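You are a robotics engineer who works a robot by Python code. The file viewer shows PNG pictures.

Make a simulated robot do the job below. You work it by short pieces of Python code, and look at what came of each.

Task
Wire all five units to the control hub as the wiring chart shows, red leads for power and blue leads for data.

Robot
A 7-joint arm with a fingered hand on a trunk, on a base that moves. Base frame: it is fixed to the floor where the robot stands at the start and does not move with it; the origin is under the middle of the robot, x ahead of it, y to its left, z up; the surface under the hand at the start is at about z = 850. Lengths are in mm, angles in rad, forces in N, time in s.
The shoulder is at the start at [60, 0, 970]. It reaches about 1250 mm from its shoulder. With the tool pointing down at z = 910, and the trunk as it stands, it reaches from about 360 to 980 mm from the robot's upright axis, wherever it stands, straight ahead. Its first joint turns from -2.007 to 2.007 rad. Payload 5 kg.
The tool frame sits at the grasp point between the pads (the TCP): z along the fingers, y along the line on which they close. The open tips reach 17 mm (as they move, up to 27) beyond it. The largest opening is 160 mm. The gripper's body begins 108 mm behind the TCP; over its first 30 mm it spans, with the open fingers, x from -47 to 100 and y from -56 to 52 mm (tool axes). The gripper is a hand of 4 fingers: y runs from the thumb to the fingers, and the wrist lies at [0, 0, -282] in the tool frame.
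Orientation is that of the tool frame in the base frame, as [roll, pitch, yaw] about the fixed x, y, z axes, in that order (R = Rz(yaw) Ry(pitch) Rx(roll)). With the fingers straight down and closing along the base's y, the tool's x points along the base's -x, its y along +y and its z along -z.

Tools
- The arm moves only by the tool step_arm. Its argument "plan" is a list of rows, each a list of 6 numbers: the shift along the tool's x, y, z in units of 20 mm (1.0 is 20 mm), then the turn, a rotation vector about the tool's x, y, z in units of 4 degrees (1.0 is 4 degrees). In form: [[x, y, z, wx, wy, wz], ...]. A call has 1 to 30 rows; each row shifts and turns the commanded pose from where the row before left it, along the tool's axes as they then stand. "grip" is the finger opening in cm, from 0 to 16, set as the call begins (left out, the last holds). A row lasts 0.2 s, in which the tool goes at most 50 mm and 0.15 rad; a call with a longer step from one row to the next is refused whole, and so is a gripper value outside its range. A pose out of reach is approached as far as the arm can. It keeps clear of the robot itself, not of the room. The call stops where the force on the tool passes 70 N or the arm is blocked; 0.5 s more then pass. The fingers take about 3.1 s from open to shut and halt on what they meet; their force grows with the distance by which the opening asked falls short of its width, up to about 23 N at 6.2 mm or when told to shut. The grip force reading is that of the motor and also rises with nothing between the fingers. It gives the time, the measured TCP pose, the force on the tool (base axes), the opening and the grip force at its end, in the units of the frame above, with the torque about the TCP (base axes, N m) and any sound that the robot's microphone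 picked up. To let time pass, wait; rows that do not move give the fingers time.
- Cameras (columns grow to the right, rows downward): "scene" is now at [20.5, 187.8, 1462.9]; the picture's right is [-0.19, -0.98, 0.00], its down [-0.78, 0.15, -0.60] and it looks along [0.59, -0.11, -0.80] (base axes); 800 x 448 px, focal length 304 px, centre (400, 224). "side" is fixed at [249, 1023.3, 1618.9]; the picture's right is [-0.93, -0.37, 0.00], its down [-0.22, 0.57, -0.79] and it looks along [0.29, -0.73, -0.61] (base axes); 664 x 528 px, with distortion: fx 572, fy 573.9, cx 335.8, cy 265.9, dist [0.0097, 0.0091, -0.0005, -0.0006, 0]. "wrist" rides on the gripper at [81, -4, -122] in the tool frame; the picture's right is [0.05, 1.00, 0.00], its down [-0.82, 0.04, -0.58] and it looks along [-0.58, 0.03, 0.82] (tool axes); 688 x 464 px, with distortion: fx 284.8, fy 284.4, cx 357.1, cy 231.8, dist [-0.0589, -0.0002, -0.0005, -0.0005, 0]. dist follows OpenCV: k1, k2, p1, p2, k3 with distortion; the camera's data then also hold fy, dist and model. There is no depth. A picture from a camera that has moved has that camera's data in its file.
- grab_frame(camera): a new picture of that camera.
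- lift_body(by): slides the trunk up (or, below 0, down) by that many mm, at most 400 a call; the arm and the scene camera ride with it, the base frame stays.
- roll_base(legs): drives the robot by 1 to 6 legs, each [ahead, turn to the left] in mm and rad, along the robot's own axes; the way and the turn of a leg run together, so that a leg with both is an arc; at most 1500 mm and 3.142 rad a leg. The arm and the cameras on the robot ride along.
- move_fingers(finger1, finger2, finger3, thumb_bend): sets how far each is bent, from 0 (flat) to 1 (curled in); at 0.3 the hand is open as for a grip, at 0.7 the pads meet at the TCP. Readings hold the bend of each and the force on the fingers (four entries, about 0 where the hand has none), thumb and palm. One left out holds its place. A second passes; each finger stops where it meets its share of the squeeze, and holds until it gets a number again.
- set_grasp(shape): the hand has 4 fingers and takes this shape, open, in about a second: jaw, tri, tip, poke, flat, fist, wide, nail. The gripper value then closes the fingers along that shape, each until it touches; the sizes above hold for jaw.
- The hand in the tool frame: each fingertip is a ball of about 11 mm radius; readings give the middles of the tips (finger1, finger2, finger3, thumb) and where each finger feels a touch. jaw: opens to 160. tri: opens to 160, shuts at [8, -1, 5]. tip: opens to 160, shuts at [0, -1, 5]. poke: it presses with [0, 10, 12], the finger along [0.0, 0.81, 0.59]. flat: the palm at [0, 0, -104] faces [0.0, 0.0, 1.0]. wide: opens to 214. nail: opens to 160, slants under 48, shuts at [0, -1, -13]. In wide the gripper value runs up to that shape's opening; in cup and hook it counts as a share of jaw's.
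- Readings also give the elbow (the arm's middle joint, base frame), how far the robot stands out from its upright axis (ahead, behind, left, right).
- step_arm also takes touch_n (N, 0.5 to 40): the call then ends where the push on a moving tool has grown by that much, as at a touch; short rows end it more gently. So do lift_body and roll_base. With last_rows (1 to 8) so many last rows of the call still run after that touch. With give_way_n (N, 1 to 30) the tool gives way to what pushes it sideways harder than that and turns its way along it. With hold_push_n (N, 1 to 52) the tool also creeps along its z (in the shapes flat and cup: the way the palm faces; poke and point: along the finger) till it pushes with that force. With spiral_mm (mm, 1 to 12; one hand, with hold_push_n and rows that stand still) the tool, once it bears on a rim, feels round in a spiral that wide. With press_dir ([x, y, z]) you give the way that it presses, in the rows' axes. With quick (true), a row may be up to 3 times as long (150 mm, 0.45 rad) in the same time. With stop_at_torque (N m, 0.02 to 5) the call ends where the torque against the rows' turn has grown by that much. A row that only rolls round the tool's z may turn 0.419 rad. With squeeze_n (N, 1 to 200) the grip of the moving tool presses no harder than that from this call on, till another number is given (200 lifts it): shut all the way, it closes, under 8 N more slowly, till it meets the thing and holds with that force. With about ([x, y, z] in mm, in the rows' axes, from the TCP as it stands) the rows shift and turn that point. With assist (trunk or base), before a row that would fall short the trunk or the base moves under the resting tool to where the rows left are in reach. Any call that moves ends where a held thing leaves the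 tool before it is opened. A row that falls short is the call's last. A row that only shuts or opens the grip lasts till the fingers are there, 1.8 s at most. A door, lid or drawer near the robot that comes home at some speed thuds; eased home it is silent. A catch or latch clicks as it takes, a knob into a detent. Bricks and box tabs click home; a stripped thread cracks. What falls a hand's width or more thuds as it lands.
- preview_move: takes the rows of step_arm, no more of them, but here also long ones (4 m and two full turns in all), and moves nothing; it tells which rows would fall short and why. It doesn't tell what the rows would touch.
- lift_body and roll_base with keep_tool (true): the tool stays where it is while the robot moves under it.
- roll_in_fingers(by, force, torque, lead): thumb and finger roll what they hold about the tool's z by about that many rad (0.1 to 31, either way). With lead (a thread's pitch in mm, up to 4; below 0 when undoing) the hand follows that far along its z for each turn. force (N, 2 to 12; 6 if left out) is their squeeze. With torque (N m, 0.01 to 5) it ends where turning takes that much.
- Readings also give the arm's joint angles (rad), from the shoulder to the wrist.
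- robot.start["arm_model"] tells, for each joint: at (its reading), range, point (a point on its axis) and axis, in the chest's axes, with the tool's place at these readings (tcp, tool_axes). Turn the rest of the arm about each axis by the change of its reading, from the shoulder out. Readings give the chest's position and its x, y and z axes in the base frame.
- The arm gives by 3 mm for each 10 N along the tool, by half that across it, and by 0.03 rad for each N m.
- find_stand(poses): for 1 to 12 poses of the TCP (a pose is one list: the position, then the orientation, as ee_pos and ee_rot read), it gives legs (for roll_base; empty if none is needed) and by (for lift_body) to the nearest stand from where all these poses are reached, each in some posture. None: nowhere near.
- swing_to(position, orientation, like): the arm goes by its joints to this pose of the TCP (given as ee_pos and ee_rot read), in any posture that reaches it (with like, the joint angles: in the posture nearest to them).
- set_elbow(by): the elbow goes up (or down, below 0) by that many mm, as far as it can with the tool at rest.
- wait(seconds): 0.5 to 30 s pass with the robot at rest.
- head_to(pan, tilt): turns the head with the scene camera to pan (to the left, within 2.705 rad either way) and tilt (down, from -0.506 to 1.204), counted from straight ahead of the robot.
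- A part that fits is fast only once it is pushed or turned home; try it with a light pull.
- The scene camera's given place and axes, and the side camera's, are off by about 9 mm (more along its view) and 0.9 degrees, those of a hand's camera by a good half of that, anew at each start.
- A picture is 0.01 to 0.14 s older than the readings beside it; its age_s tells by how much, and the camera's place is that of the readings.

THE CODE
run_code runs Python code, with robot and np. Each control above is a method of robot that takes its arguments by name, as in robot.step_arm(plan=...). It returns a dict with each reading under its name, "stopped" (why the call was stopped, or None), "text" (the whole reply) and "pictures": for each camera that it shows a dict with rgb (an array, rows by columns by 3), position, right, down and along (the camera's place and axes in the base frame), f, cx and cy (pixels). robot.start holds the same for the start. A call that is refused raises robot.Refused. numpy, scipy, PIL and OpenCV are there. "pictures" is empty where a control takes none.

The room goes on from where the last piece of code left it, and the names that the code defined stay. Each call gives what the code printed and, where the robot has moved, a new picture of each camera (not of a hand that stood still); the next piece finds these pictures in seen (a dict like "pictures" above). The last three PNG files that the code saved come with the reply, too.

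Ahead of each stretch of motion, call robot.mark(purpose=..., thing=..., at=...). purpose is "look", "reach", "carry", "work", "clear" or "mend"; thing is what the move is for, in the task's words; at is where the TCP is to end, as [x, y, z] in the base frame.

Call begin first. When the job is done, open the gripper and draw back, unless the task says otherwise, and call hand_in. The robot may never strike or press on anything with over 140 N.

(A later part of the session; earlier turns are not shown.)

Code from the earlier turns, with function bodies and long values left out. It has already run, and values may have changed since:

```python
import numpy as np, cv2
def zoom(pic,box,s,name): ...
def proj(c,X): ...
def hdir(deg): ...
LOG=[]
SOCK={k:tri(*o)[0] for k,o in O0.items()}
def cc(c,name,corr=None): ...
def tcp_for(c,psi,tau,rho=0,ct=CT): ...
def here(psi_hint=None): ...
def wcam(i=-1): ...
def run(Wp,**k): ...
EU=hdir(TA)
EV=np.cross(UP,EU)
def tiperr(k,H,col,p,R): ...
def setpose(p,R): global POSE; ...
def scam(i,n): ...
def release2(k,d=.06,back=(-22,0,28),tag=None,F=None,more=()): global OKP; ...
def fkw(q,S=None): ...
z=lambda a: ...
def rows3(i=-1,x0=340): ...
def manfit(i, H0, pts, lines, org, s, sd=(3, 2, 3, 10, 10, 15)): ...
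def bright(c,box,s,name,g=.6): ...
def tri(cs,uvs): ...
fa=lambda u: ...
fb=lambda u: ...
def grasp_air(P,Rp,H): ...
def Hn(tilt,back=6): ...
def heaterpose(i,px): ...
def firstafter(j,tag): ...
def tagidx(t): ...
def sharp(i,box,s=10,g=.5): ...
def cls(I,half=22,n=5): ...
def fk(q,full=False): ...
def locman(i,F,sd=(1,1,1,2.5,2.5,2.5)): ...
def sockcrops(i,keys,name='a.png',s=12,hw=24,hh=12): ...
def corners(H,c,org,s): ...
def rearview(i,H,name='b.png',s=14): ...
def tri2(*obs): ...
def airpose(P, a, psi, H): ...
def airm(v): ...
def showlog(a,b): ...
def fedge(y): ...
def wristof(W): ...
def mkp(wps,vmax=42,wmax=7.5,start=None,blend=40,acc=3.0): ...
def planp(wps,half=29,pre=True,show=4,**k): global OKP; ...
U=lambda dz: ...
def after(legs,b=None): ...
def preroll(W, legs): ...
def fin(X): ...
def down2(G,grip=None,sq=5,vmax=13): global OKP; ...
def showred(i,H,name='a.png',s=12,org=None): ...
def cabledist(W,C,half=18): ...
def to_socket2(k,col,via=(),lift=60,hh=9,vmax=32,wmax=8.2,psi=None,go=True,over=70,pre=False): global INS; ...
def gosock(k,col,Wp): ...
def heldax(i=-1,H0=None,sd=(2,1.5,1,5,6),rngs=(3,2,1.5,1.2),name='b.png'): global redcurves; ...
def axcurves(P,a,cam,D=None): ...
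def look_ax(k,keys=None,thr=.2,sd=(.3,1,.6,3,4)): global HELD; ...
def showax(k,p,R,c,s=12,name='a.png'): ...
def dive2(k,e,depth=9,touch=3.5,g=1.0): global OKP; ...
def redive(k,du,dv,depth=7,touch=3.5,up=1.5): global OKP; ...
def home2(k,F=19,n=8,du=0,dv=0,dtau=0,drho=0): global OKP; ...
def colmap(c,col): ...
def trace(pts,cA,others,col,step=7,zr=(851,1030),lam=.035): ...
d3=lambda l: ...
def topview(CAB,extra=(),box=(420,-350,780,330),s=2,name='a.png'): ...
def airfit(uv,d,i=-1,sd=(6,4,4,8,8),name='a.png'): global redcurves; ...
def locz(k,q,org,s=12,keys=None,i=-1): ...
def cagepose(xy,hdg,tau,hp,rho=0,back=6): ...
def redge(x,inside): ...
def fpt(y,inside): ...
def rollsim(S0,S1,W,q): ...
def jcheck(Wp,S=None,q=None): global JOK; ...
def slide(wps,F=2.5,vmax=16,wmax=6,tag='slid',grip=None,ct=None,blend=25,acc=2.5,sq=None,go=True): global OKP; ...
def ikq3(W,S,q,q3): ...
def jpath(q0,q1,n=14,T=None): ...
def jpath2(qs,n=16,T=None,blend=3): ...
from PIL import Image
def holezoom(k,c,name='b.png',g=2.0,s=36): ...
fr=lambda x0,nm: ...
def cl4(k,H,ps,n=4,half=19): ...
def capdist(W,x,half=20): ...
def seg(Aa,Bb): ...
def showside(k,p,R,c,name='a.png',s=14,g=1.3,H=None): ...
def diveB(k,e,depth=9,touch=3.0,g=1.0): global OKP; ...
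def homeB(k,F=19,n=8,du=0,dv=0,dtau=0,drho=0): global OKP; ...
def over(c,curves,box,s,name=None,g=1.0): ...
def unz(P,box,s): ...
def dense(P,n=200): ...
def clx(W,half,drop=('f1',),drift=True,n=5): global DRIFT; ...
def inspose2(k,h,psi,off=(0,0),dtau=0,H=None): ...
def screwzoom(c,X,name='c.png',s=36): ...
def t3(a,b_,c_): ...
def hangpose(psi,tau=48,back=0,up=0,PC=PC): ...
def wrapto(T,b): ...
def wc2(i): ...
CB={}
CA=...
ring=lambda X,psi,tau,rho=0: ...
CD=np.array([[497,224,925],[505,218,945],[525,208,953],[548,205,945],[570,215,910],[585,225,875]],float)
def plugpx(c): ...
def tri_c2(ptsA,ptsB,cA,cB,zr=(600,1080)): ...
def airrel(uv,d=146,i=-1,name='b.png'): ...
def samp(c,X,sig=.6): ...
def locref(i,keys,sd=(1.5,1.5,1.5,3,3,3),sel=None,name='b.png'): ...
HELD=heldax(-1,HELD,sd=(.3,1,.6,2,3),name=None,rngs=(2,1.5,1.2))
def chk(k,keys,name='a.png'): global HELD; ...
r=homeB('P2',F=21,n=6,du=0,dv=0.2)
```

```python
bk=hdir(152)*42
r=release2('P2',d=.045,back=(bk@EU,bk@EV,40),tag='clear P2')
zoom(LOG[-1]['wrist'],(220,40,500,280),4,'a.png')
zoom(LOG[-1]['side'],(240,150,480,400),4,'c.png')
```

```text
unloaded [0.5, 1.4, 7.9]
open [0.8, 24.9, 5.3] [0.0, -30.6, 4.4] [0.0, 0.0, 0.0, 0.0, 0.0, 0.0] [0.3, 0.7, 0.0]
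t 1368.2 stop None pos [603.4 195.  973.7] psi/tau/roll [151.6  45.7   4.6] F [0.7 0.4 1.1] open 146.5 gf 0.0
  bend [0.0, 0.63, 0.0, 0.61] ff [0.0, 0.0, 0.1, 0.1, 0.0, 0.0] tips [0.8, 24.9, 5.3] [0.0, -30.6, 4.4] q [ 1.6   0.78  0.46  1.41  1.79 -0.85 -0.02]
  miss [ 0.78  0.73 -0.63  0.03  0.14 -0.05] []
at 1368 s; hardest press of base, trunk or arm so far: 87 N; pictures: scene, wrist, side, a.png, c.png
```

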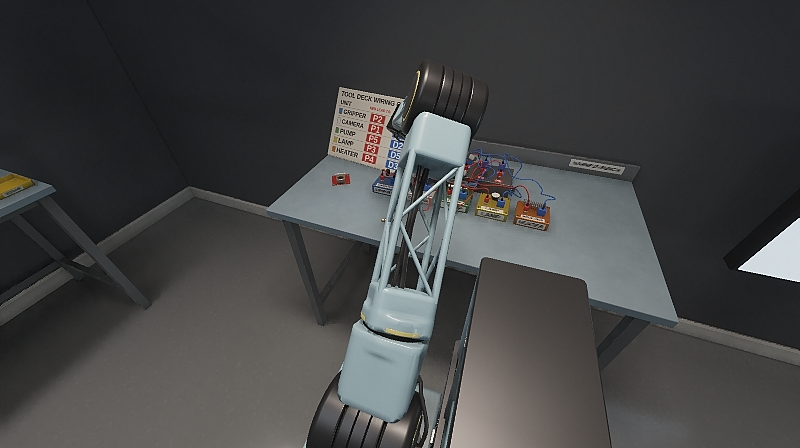

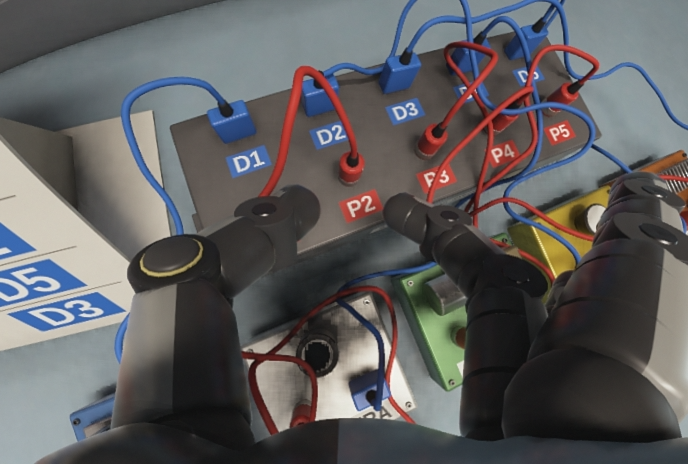

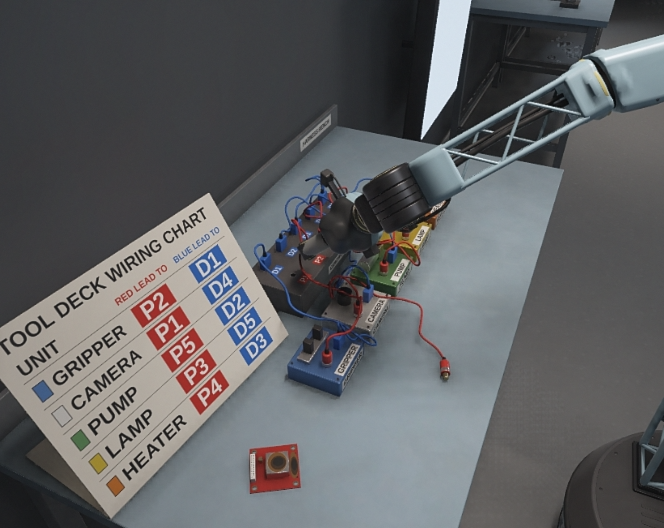

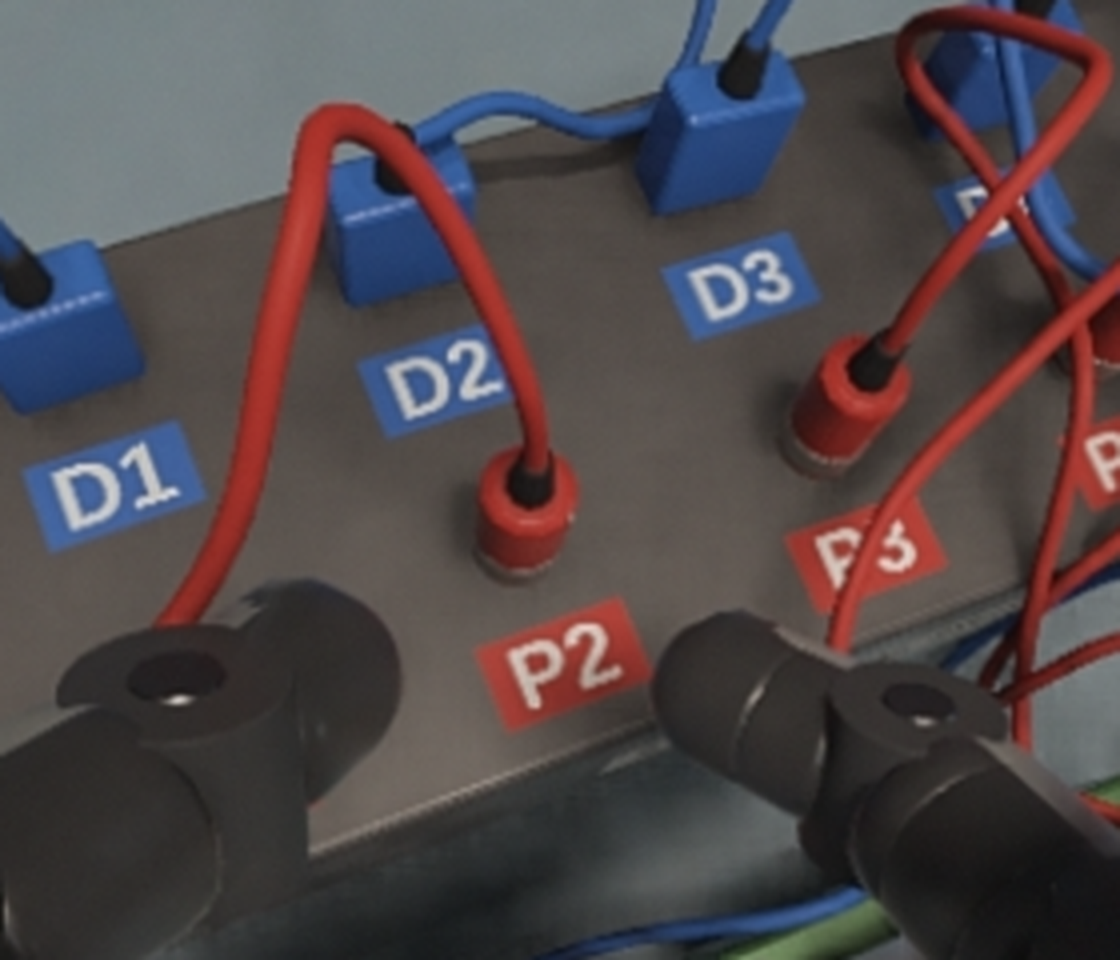

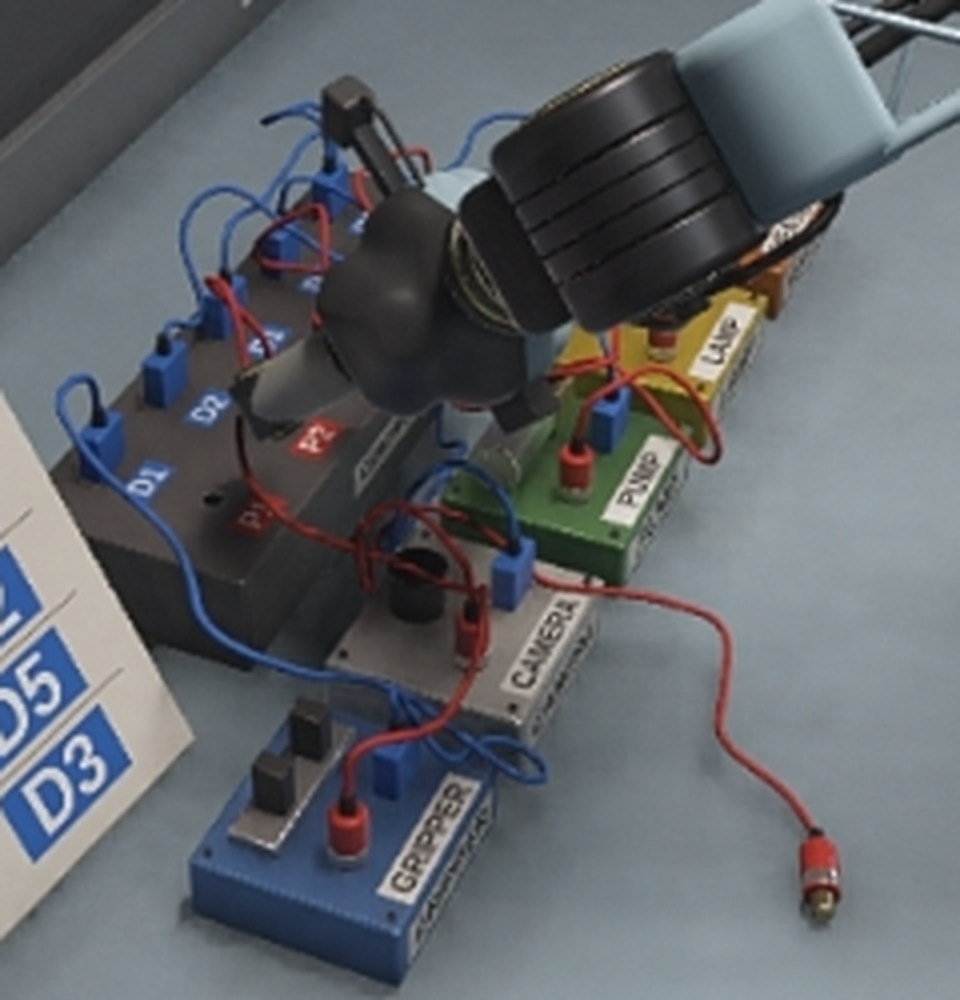

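```python
idx=lambda t:[i for i,d in enumerate(LOG) if abs(d['r'].get('time_s',0)-t)<.06 and 'side' in d][-1]
i1=idx(1293.6);i2=idx(1351.7);i3=idx(1345.6) if False else idx(1340.7)
zoom(LOG[i1]['wrist'],(270,220,410,380),6,'a.png');zoom(LOG[i2]['wrist'],(350,50,530,330),4,'b.png');zoom(LOG[i3]['scene'],(370,160,470,240),10,'c.png')
```

```text
at 1368 s; hardest press of base, trunk or arm so far: 87 N; pictures: a.png, b.png, c.png
```

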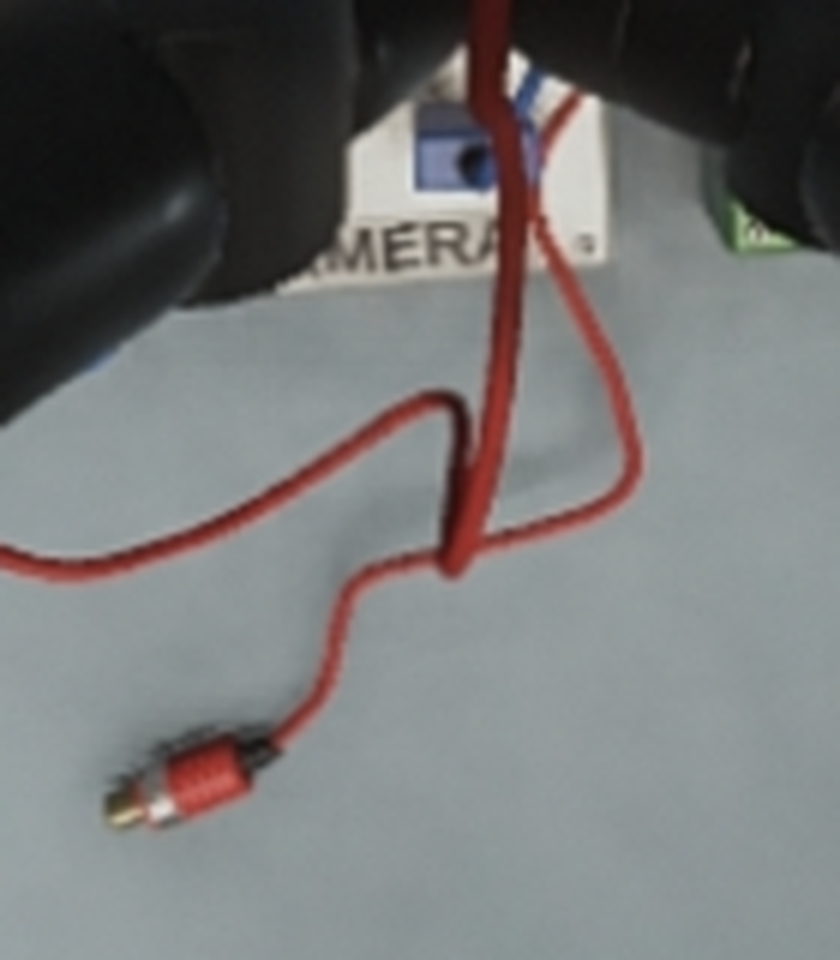

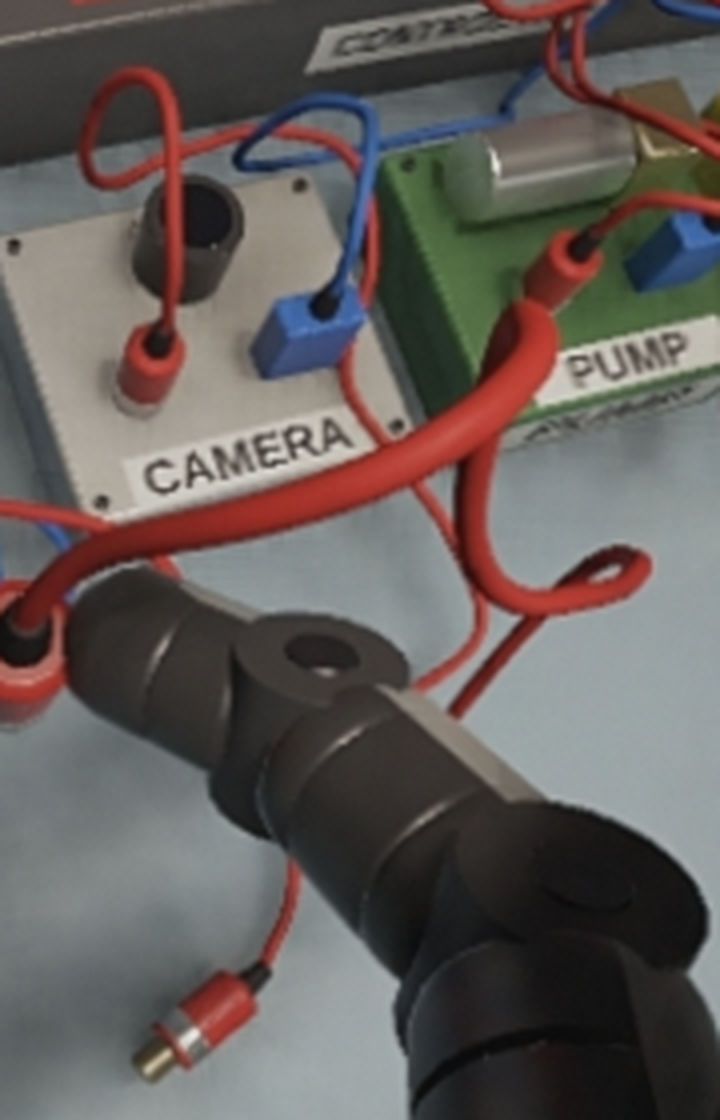

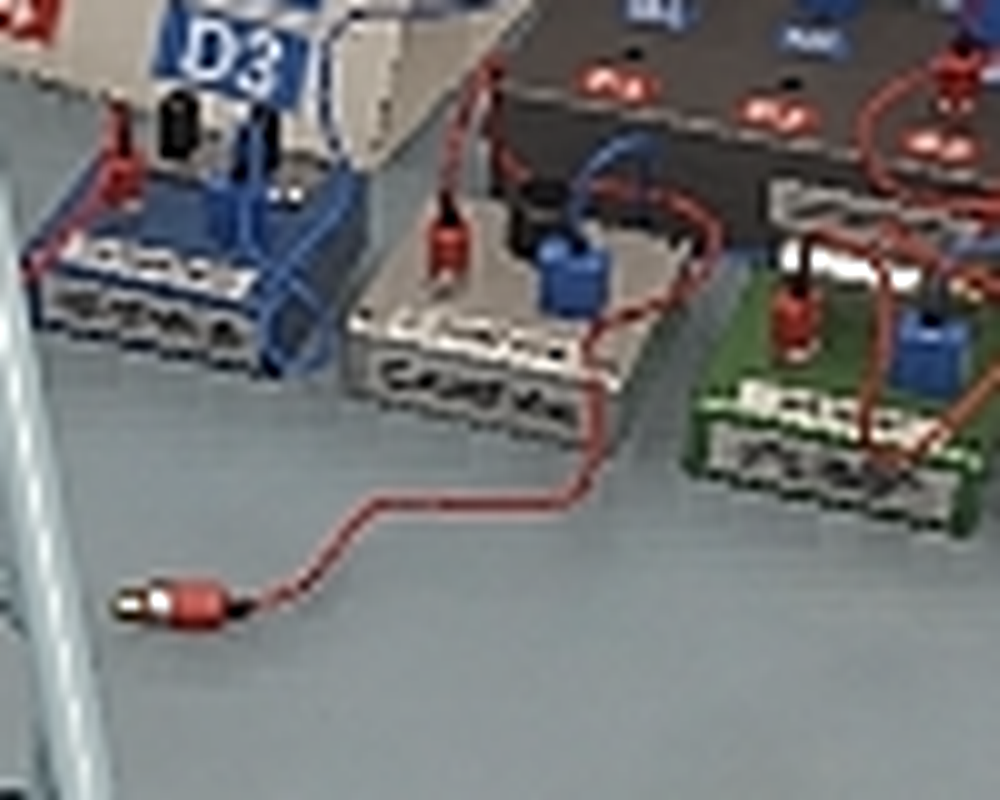

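```python
cs=scam(i3,'scene');others=[scam(i3,'side'),wcam(i1),wcam(i2)]
pts=unz([(255,607),(300,590),(335,545),(372,507),(450,505),(550,503),(585,485),(597,430),(592,350),(640,315),(700,280),(712,235),(670,200),(600,185),(520,170),(497,130),(495,70),(465,110),(448,190)],(370,160),10)
C1=trace(pts,cs,others,'R',step=2.2,zr=(851,990),lam=.05)
s=np.r_[0,np.cumsum(np.linalg.norm(np.diff(C1,axis=0),axis=1))]
for a_,X in zip(s,C1): print(round(a_),X.round())
im1=over(others[1],[C1],(270,220,410,380),5);im2=over(others[0],[C1],(320,250,460,410),5)
Image.fromarray(np.hstack([im1,im2])).save('a.png');over(others[2],[C1],(350,50,530,330),3,'b.png')
```

```text
score 1.84 of 3 len 531
0 [332. 297. 857.]
9 [338. 290. 856.]
17 [344. 285. 858.]
26 [352. 282. 859.]
34 [356. 278. 865.]
44 [365. 276. 868.]
54 [375. 273. 870.]
61 [381. 268. 872.]
69 [384. 262. 871.]
78 [386. 253. 872.]
86 [387. 245. 874.]
94 [388. 237. 875.]
103 [390. 229. 875.]
111 [391. 221. 877.]
119 [393. 213. 877.]
127 [396. 206. 877.]
137 [404. 199. 877.]
144 [409. 197. 881.]
155 [420. 197. 882.]
166 [430. 199. 886.]
174 [436. 201. 892.]
184 [439. 203. 900.]
194 [448. 206. 903.]
201 [454. 207. 907.]
248 [495. 208. 884.]
259 [503. 201. 886.]
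270 [512. 195. 886.]
280 [520. 188. 887.]
291 [530. 183. 887.]
300 [538. 182. 891.]
319 [557. 183. 889.]
326 [559. 186. 896.]
336 [562. 195. 900.]
347 [567. 205. 899.]
357 [570. 214. 898.]
366 [568. 223. 899.]
376 [568. 232. 899.]
385 [565. 241. 901.]
395 [563. 251. 902.]
403 [561. 259. 904.]
412 [558. 265. 909.]
431 [547. 267. 924.]
450 [538. 267. 941.]
471 [528. 265. 959.]
478 [531. 267. 965.]
484 [525. 269. 965.]
494 [520. 273. 958.]
503 [512. 275. 952.]
511 [508. 276. 946.]
520 [503. 276. 939.]
531 [503. 276. 928.]
at 1368 s; hardest press of base, trunk or arm so far: 87 N; pictures: a.png, b.png
```

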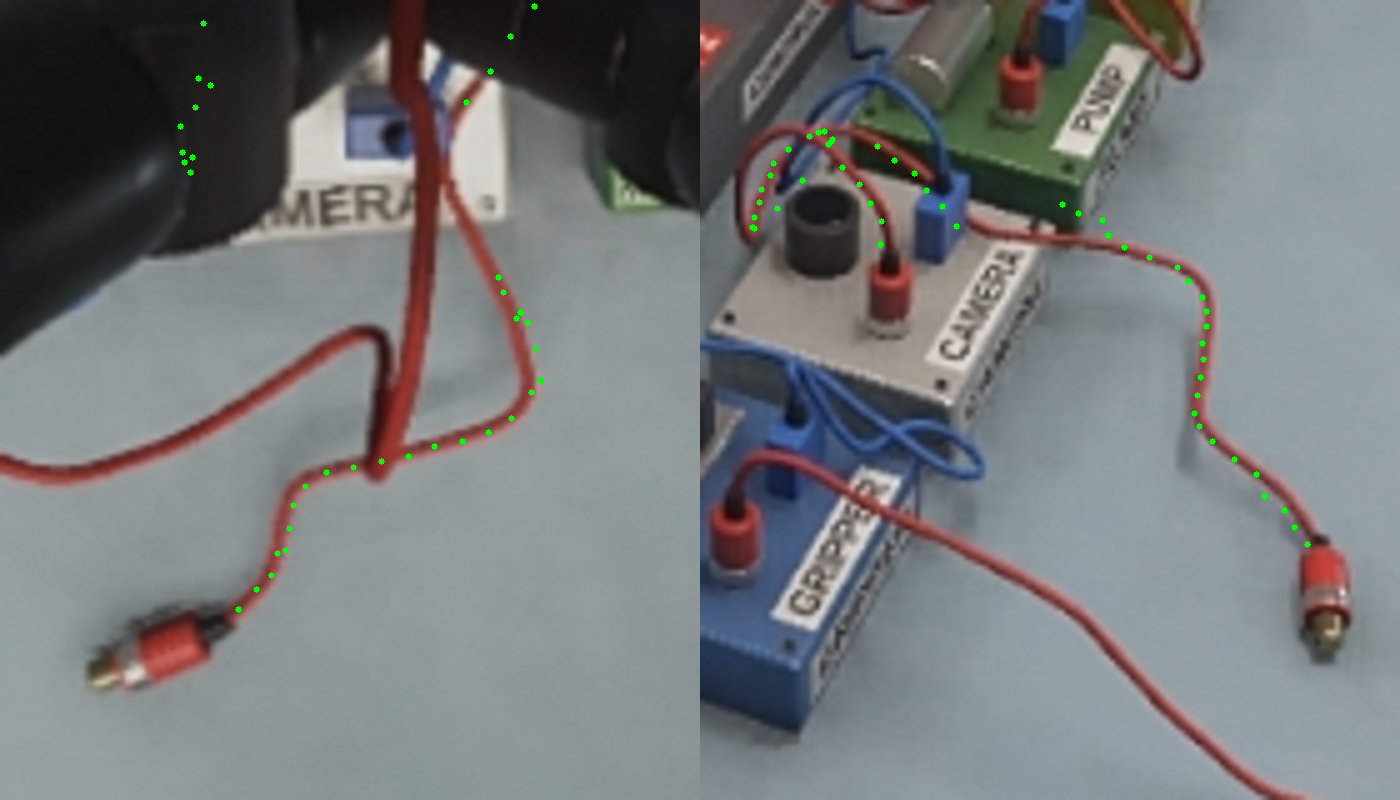

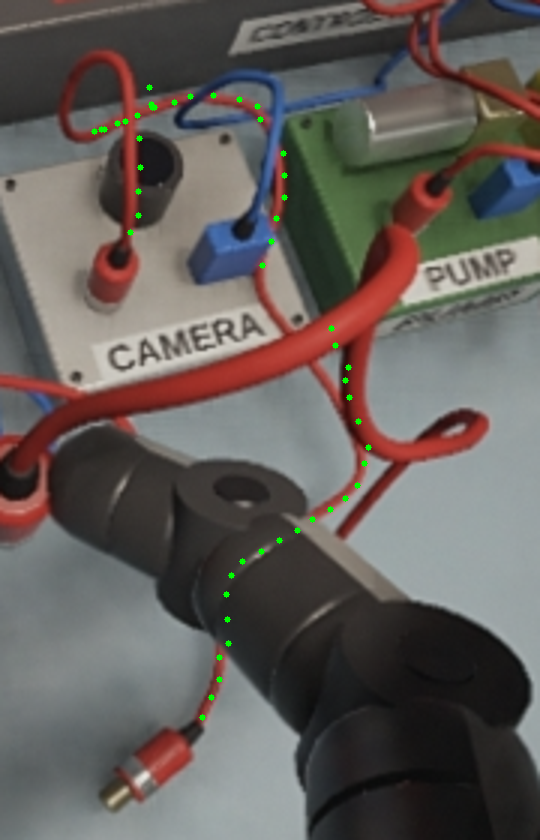

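```python
b=here()
RS=np.array([387.5,241,874.5])
G=wrapto(tcp_for(RS,112,8,0,np.array([0,-1,-6.])),b);print(np.round(G,1),clx(G,22,drop=()))
Hv=G+U(45)
Wp=planp([b+np.r_[-35,18,45,-2,-3,0],np.r_[440,235,1030,b[3]-28,20,1],Hv+np.r_[0,0,35,2,2,0],Hv],half=22,vmax=36,wmax=6,blend=50);jcheck(Wp)
for nm,C in [('CA',CA),('CD',CD),('C1',C1)]+list(CB.items()):
    print(nm,[(j,min(v[0] for v in o.values())) for j,o in [(j,cabledist(w,np.array(C),22)) for j,w in enumerate(Wp)] if o])
```

```text
[ 386.9  239.9  868.6 -248.     8.     0. ] [(-1.2, 'table', 'nail'), (0.1, 'table', 'f3d'), (1.3, 'table', 'f2'), (1.8, 'table', 'thumb'), (8.5, 'table', 'f1d')]
clear: plug P2/thumb 36.8@0, plug P2/f2 38.4@0, plug P2/nail 38.7@0, hub/nail 42.9@0
14 rows; every row is in reach
q1 1.60..1.77 q2 0.63..0.78 q3 0.46..0.65 q4max 1.61 q5 1.79..2.52 |q6|min 0.85 q7 -0.07..0.27 err 0.000 chest 0.12 end [ 1.77  0.68  0.64  1.61  2.52 -1.03  0.27] 
CA []
CD []
C1 []
hR []
lR [(0, 23)]
pR []
pB [(0, 23)]
at 1368 s; hardest press of base, trunk or arm so far: 87 N; pictures: scene, wrist, side
```

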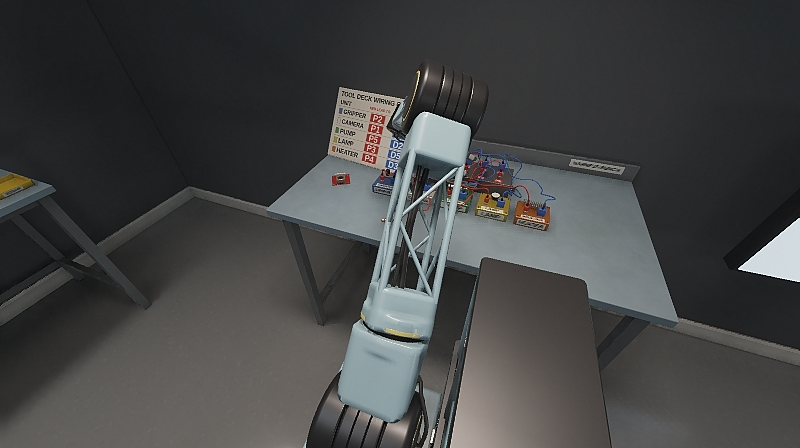

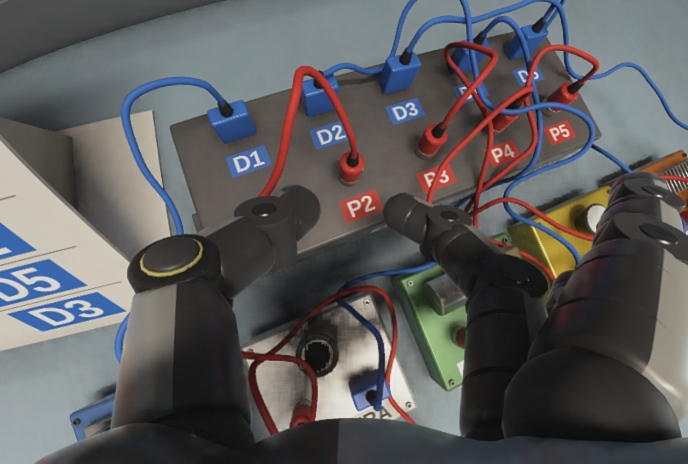

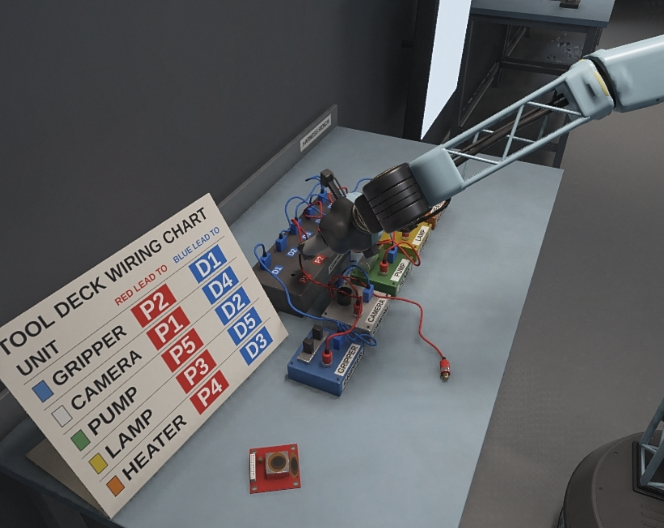

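```python
b=here()
W1=np.r_[520,222,1030,b[3]-10,36,2]
Wp=planp([b+np.r_[-35,18,42,-2,-3,0],W1],half=22,vmax=36,wmax=6,blend=30,pre=False)
robot.mark(purpose='reach',thing="camera's red lead",at=G[:3].round().tolist())
r=run(Wp,grip=2.4,tag='off hub')
zoom(LOG[-1]['wrist'],(180,0,520,330),3,'a.png')
zoom(LOG[-1]['side'],(240,200,400,400),5,'b.png')
```

```text
clear: plug P2/thumb 36.8@0, plug P2/f2 38.4@0, plug P2/nail 38.7@0, hub/nail 42.9@0
t 1369.7 stop None pos [ 518.2  221.6 1029.9] psi/tau/roll [141.9  36.2   2.1] F [0.4 0.5 1.4] open 25.5 gf 0.2
  bend [0.01, 0.64, 0.02, 0.64] ff [0.0, 0.0, 0.0, 0.0, 0.1, 0.0] tips [0.2, 22.0, 5.9] [-0.1, -24.0, 4.2] q [ 1.63  0.65  0.55  1.46  2.07 -1.04 -0.04]
  miss [-0.37 -1.11  0.36  0.11  0.14  0.11] []
at 1370 s; hardest press of base, trunk or arm so far: 87 N; pictures: scene, wrist, side, a.png, b.png
```

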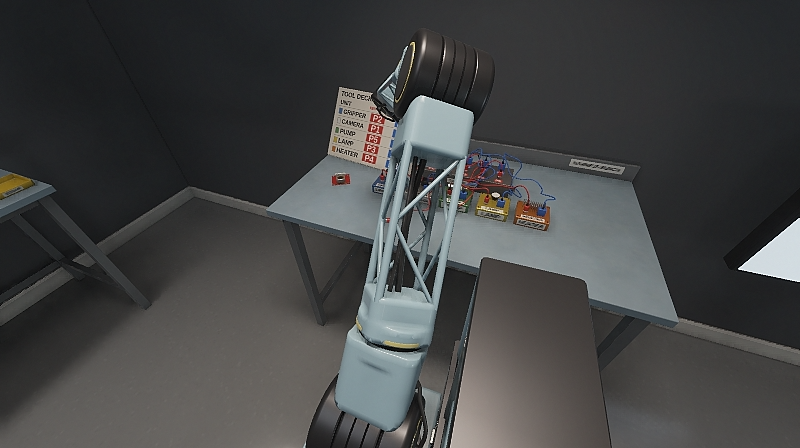

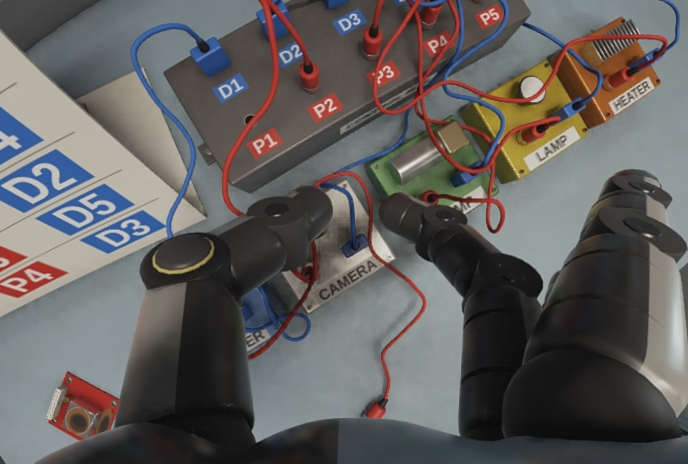

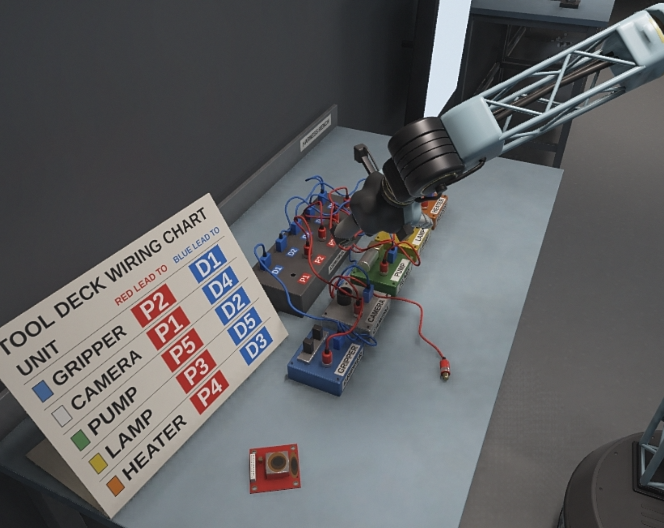

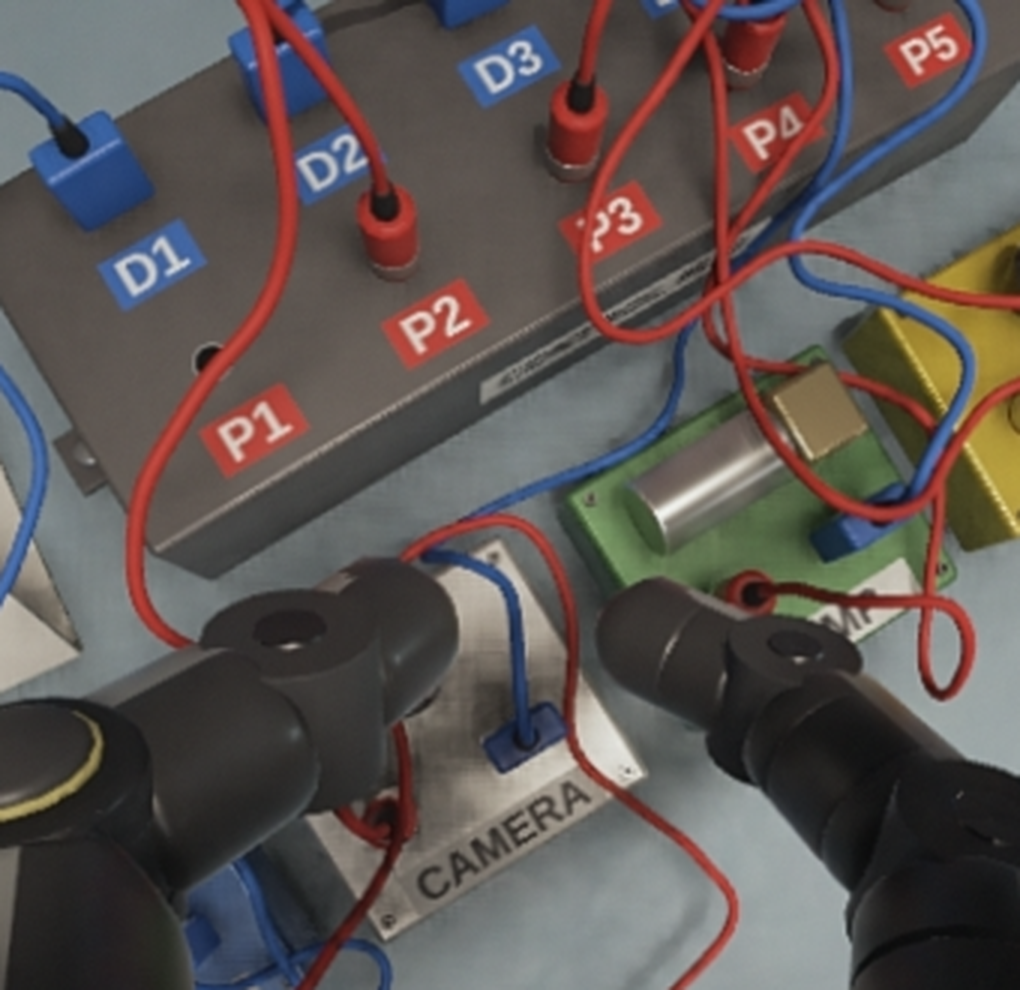

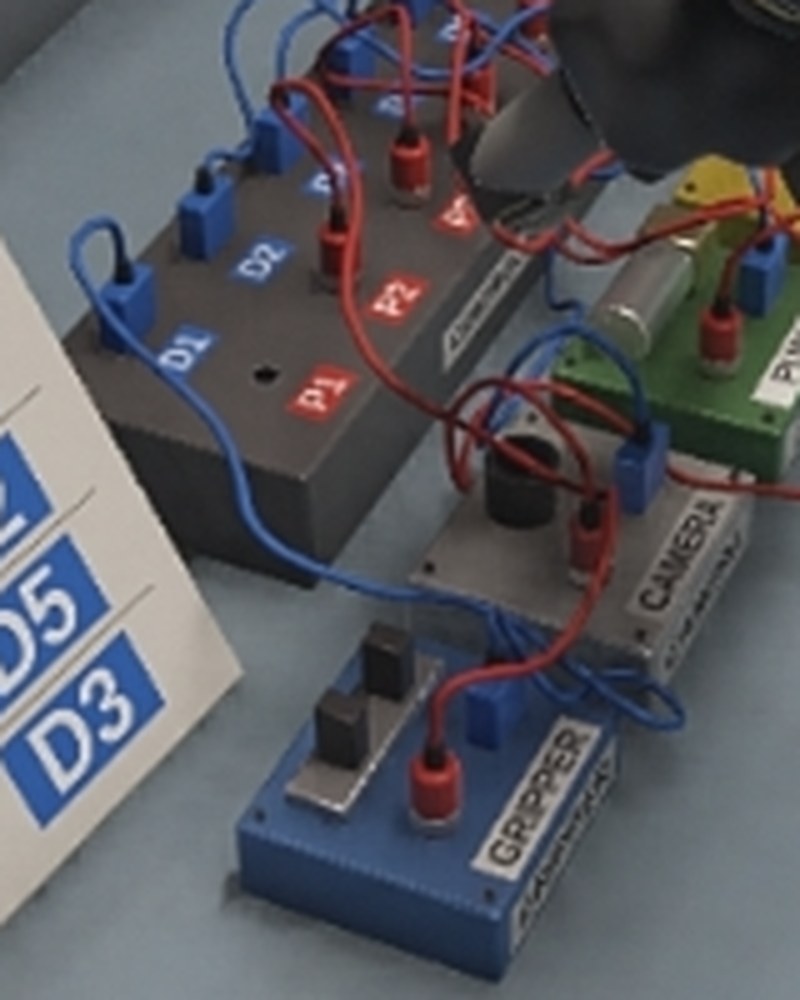

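```python
S=scam(-1,'side');p,R,c=locref(-1,['P2','P1','D1'],name=None);setpose(p,R)
p2,R2_,c2=locref(-2,['P2','D3','D1'],name=None)
box=(240,200,400,400)
pts=unz([(337,200),(320,150),(280,100),(300,82),(335,120),(355,190),(350,260),(355,330),(390,385),(450,420),(520,460),(575,485),(610,497),(608,560),(570,635),(510,665),(455,682),(437,735)],box,5)
C2=trace(pts,S,[c,c2,scam(-1,'scene')],'R',step=4,zr=(890,1030),lam=.05)
s=np.r_[0,np.cumsum(np.linalg.norm(np.diff(C2,axis=0),axis=1))]
print(' '.join(str(X.round().astype(int)) for X in C2))
over(c,[C2],(180,0,420,380),3,'a.png');over(c2,[C2],(180,40,420,440),3,'b.png')
zoom(LOG[-1]['side'],(320,265,385,330),14,'c.png')
```

```text
locref [ 2.2   0.58 -0.54  0.02  3.26  2.72] rms 0.24
locref [ 2.81  0.36  0.32 -0.21  2.36  1.63] rms 0.13
score 1.63 of 3 len 645
[644 173 954] [647 172 963] [649 173 973] [652 176 982] [657 178 990] [ 660  184 1000] [ 659  188 1010] [ 650  189 1019] [ 645  186 1014] [ 641  182 1004] [639 180 994] [637 178 985] [635 177 975] [632 182 969] [632 184 960] [633 184 950] [612 234 980] [605 249 983] [600 258 981] [596 267 979] [591 276 978] [587 279 972] [581 282 968] [575 283 964] [569 282 959] [565 277 952] [559 273 946] [554 266 937] [549 262 930] [544 258 924] [538 254 918] [531 253 914] [522 256 915] [514 259 916] [503 265 921] [488 290 943] [485 297 943] [481 310 944] [477 321 944] [475 331 944] [474 343 946] [ 456  410 1003] [ 458  415 1001] [461 420 999] [ 463  430 1003] [ 467  438 1006] [ 472  440 1003] [ 479  443 1001] [ 483  447 1001] [486 450 997] [485 457 997] [484 463 991]
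at 1370 s; hardest press of base, trunk or arm so far: 87 N; pictures: a.png, b.png, c.png
```

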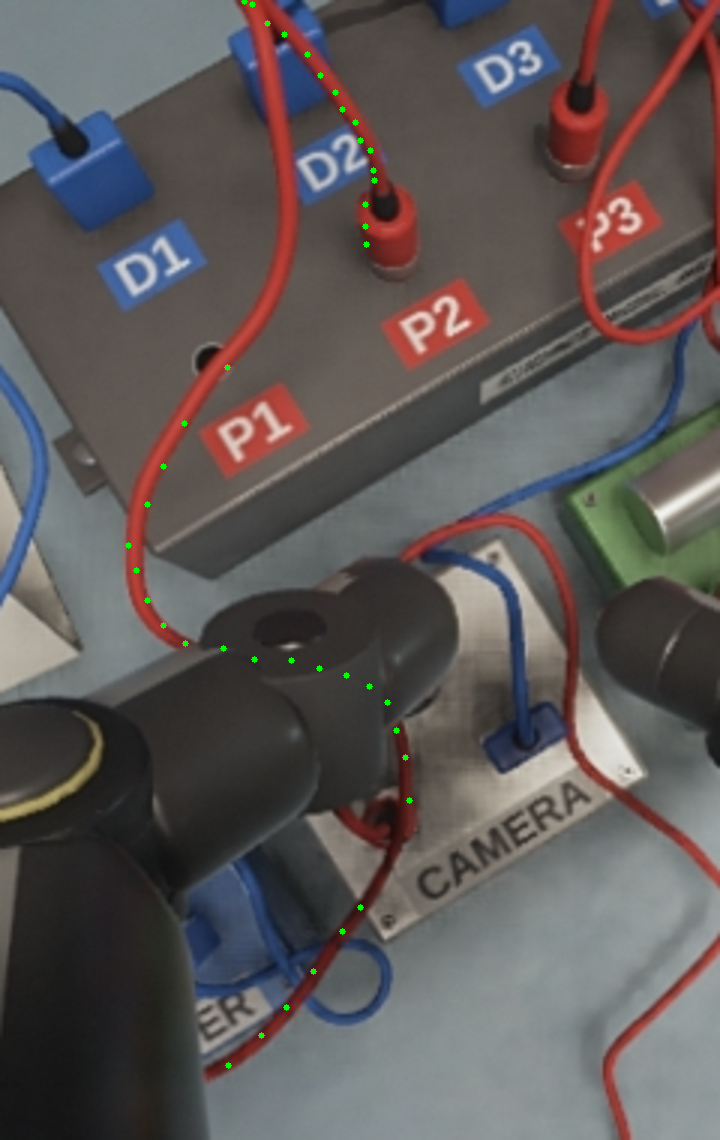

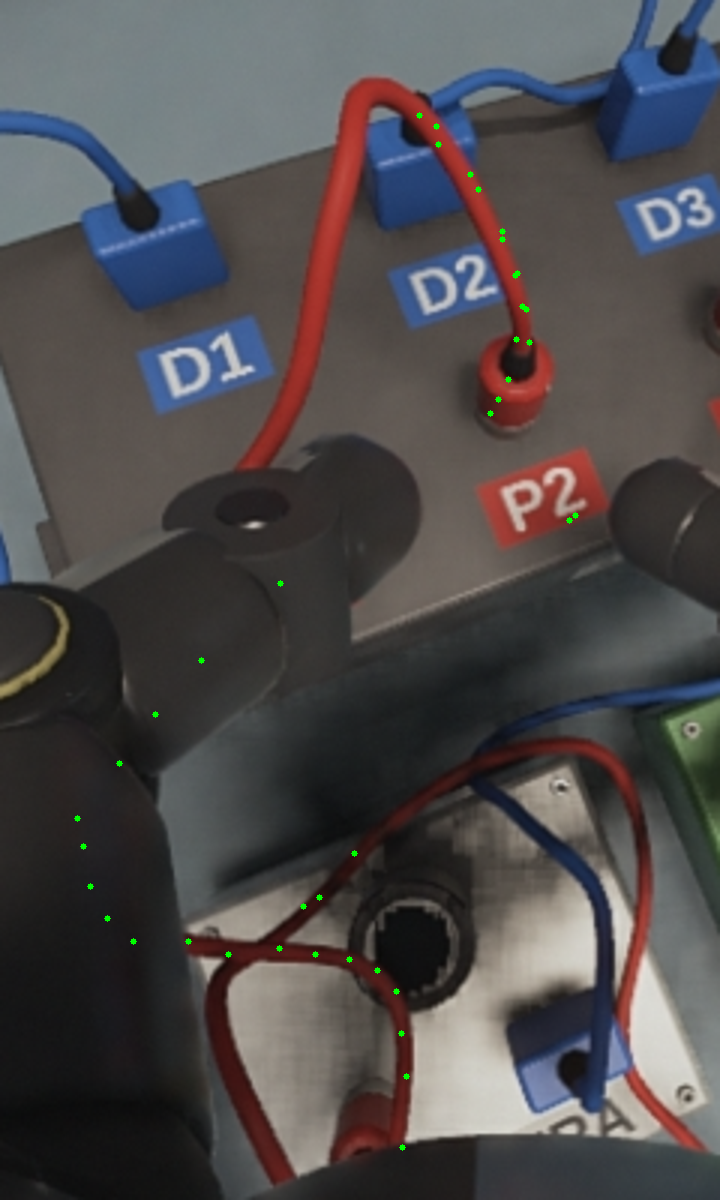

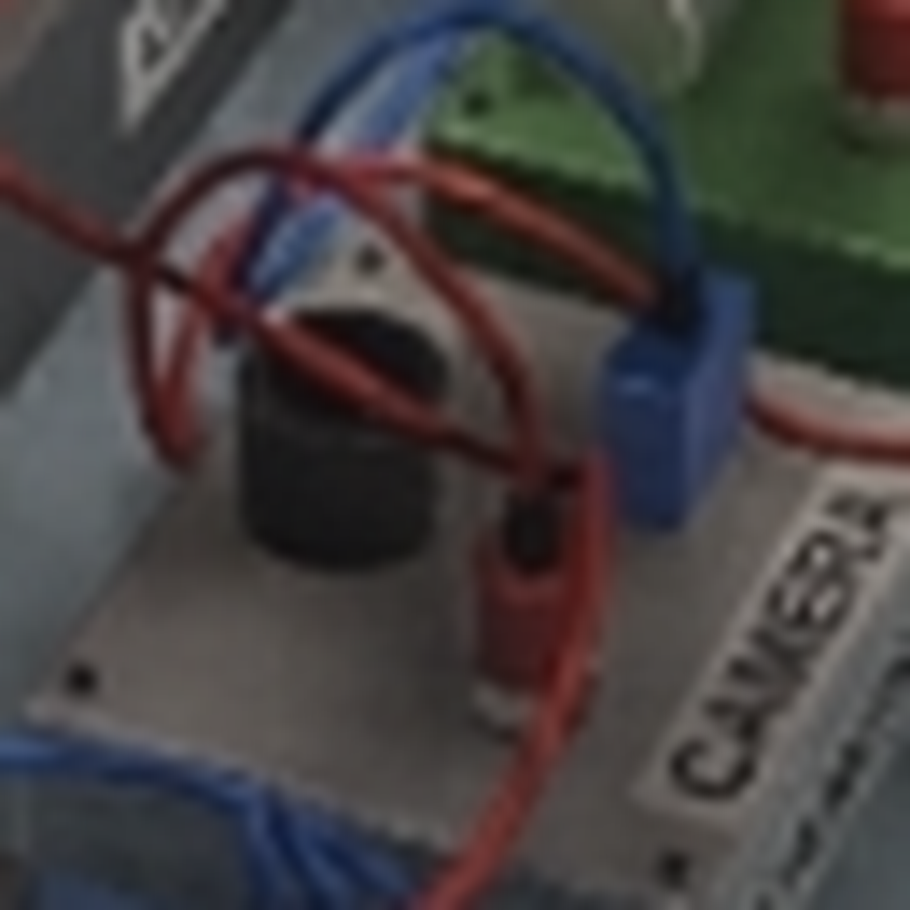

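```python
b=here()
G=wrapto(tcp_for(RS,112,4,2,np.array([0,-1,-5.])),b);print(np.round(G,1),clx(G,22,drop=(),drift=False))
Hv=G+U(38)
Wp=planp([np.r_[430,236,1010,b[3]-19,18,2],Hv+np.r_[0,0,35,2,2,0],Hv],half=22,vmax=36,wmax=6,blend=50);jcheck(Wp)
r=run(Wp,grip=2.4,tag='over R1 cable')
over(wcam(-1),[C1],(230,60,500,420),3,'a.png')
over(scam(-1,'side'),[C1],(360,270,480,400),7,'b.png')
```

```text
[ 386.5  240.2  869.6 -248.     4.     2. ] [(-0.7, 'table', 'nail'), (2.0, 'table', 'thumb'), (3.0, 'table', 'f2'), (20.0, 'unit c', 'thumb'), (23.4, 'table', 'f3')]
clear: table/nail 37.3@11, table/thumb 40.0@11, table/f2 41.0@11, unit c/thumb 41.5@11
11 rows; every row is in reach
q1 1.63..1.84 q2 0.65..0.74 q3 0.55..0.74 q4max 1.58 q5 2.07..2.52 |q6|min 1.04 q7 -0.04..0.25 err 0.000 chest 0.18 end [ 1.84  0.74  0.74  1.58  2.52 -1.09  0.25]   <-- CHEST
t 1372.4 stop None pos [386.5 242.6 905.5] psi/tau/roll [112.2   4.1   1.5] F [ 0.1 -0.9  0.2] open 25.5 gf 0.1
  bend [0.01, 0.64, 0.02, 0.64] ff [0.1, 0.0, 0.0, 0.0, 0.0, 0.0] tips [-0.3, 22.1, 5.3] [-0.1, -24.0, 4.2] q [ 1.8   0.71  0.66  1.58  2.58 -1.06  0.21]
  miss [ 2.4   1.67 -1.74  0.13 -0.02 -0.5 ] []
at 1372 s; hardest press of base, trunk or arm so far: 87 N; pictures: scene, wrist, side, a.png, b.png
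```

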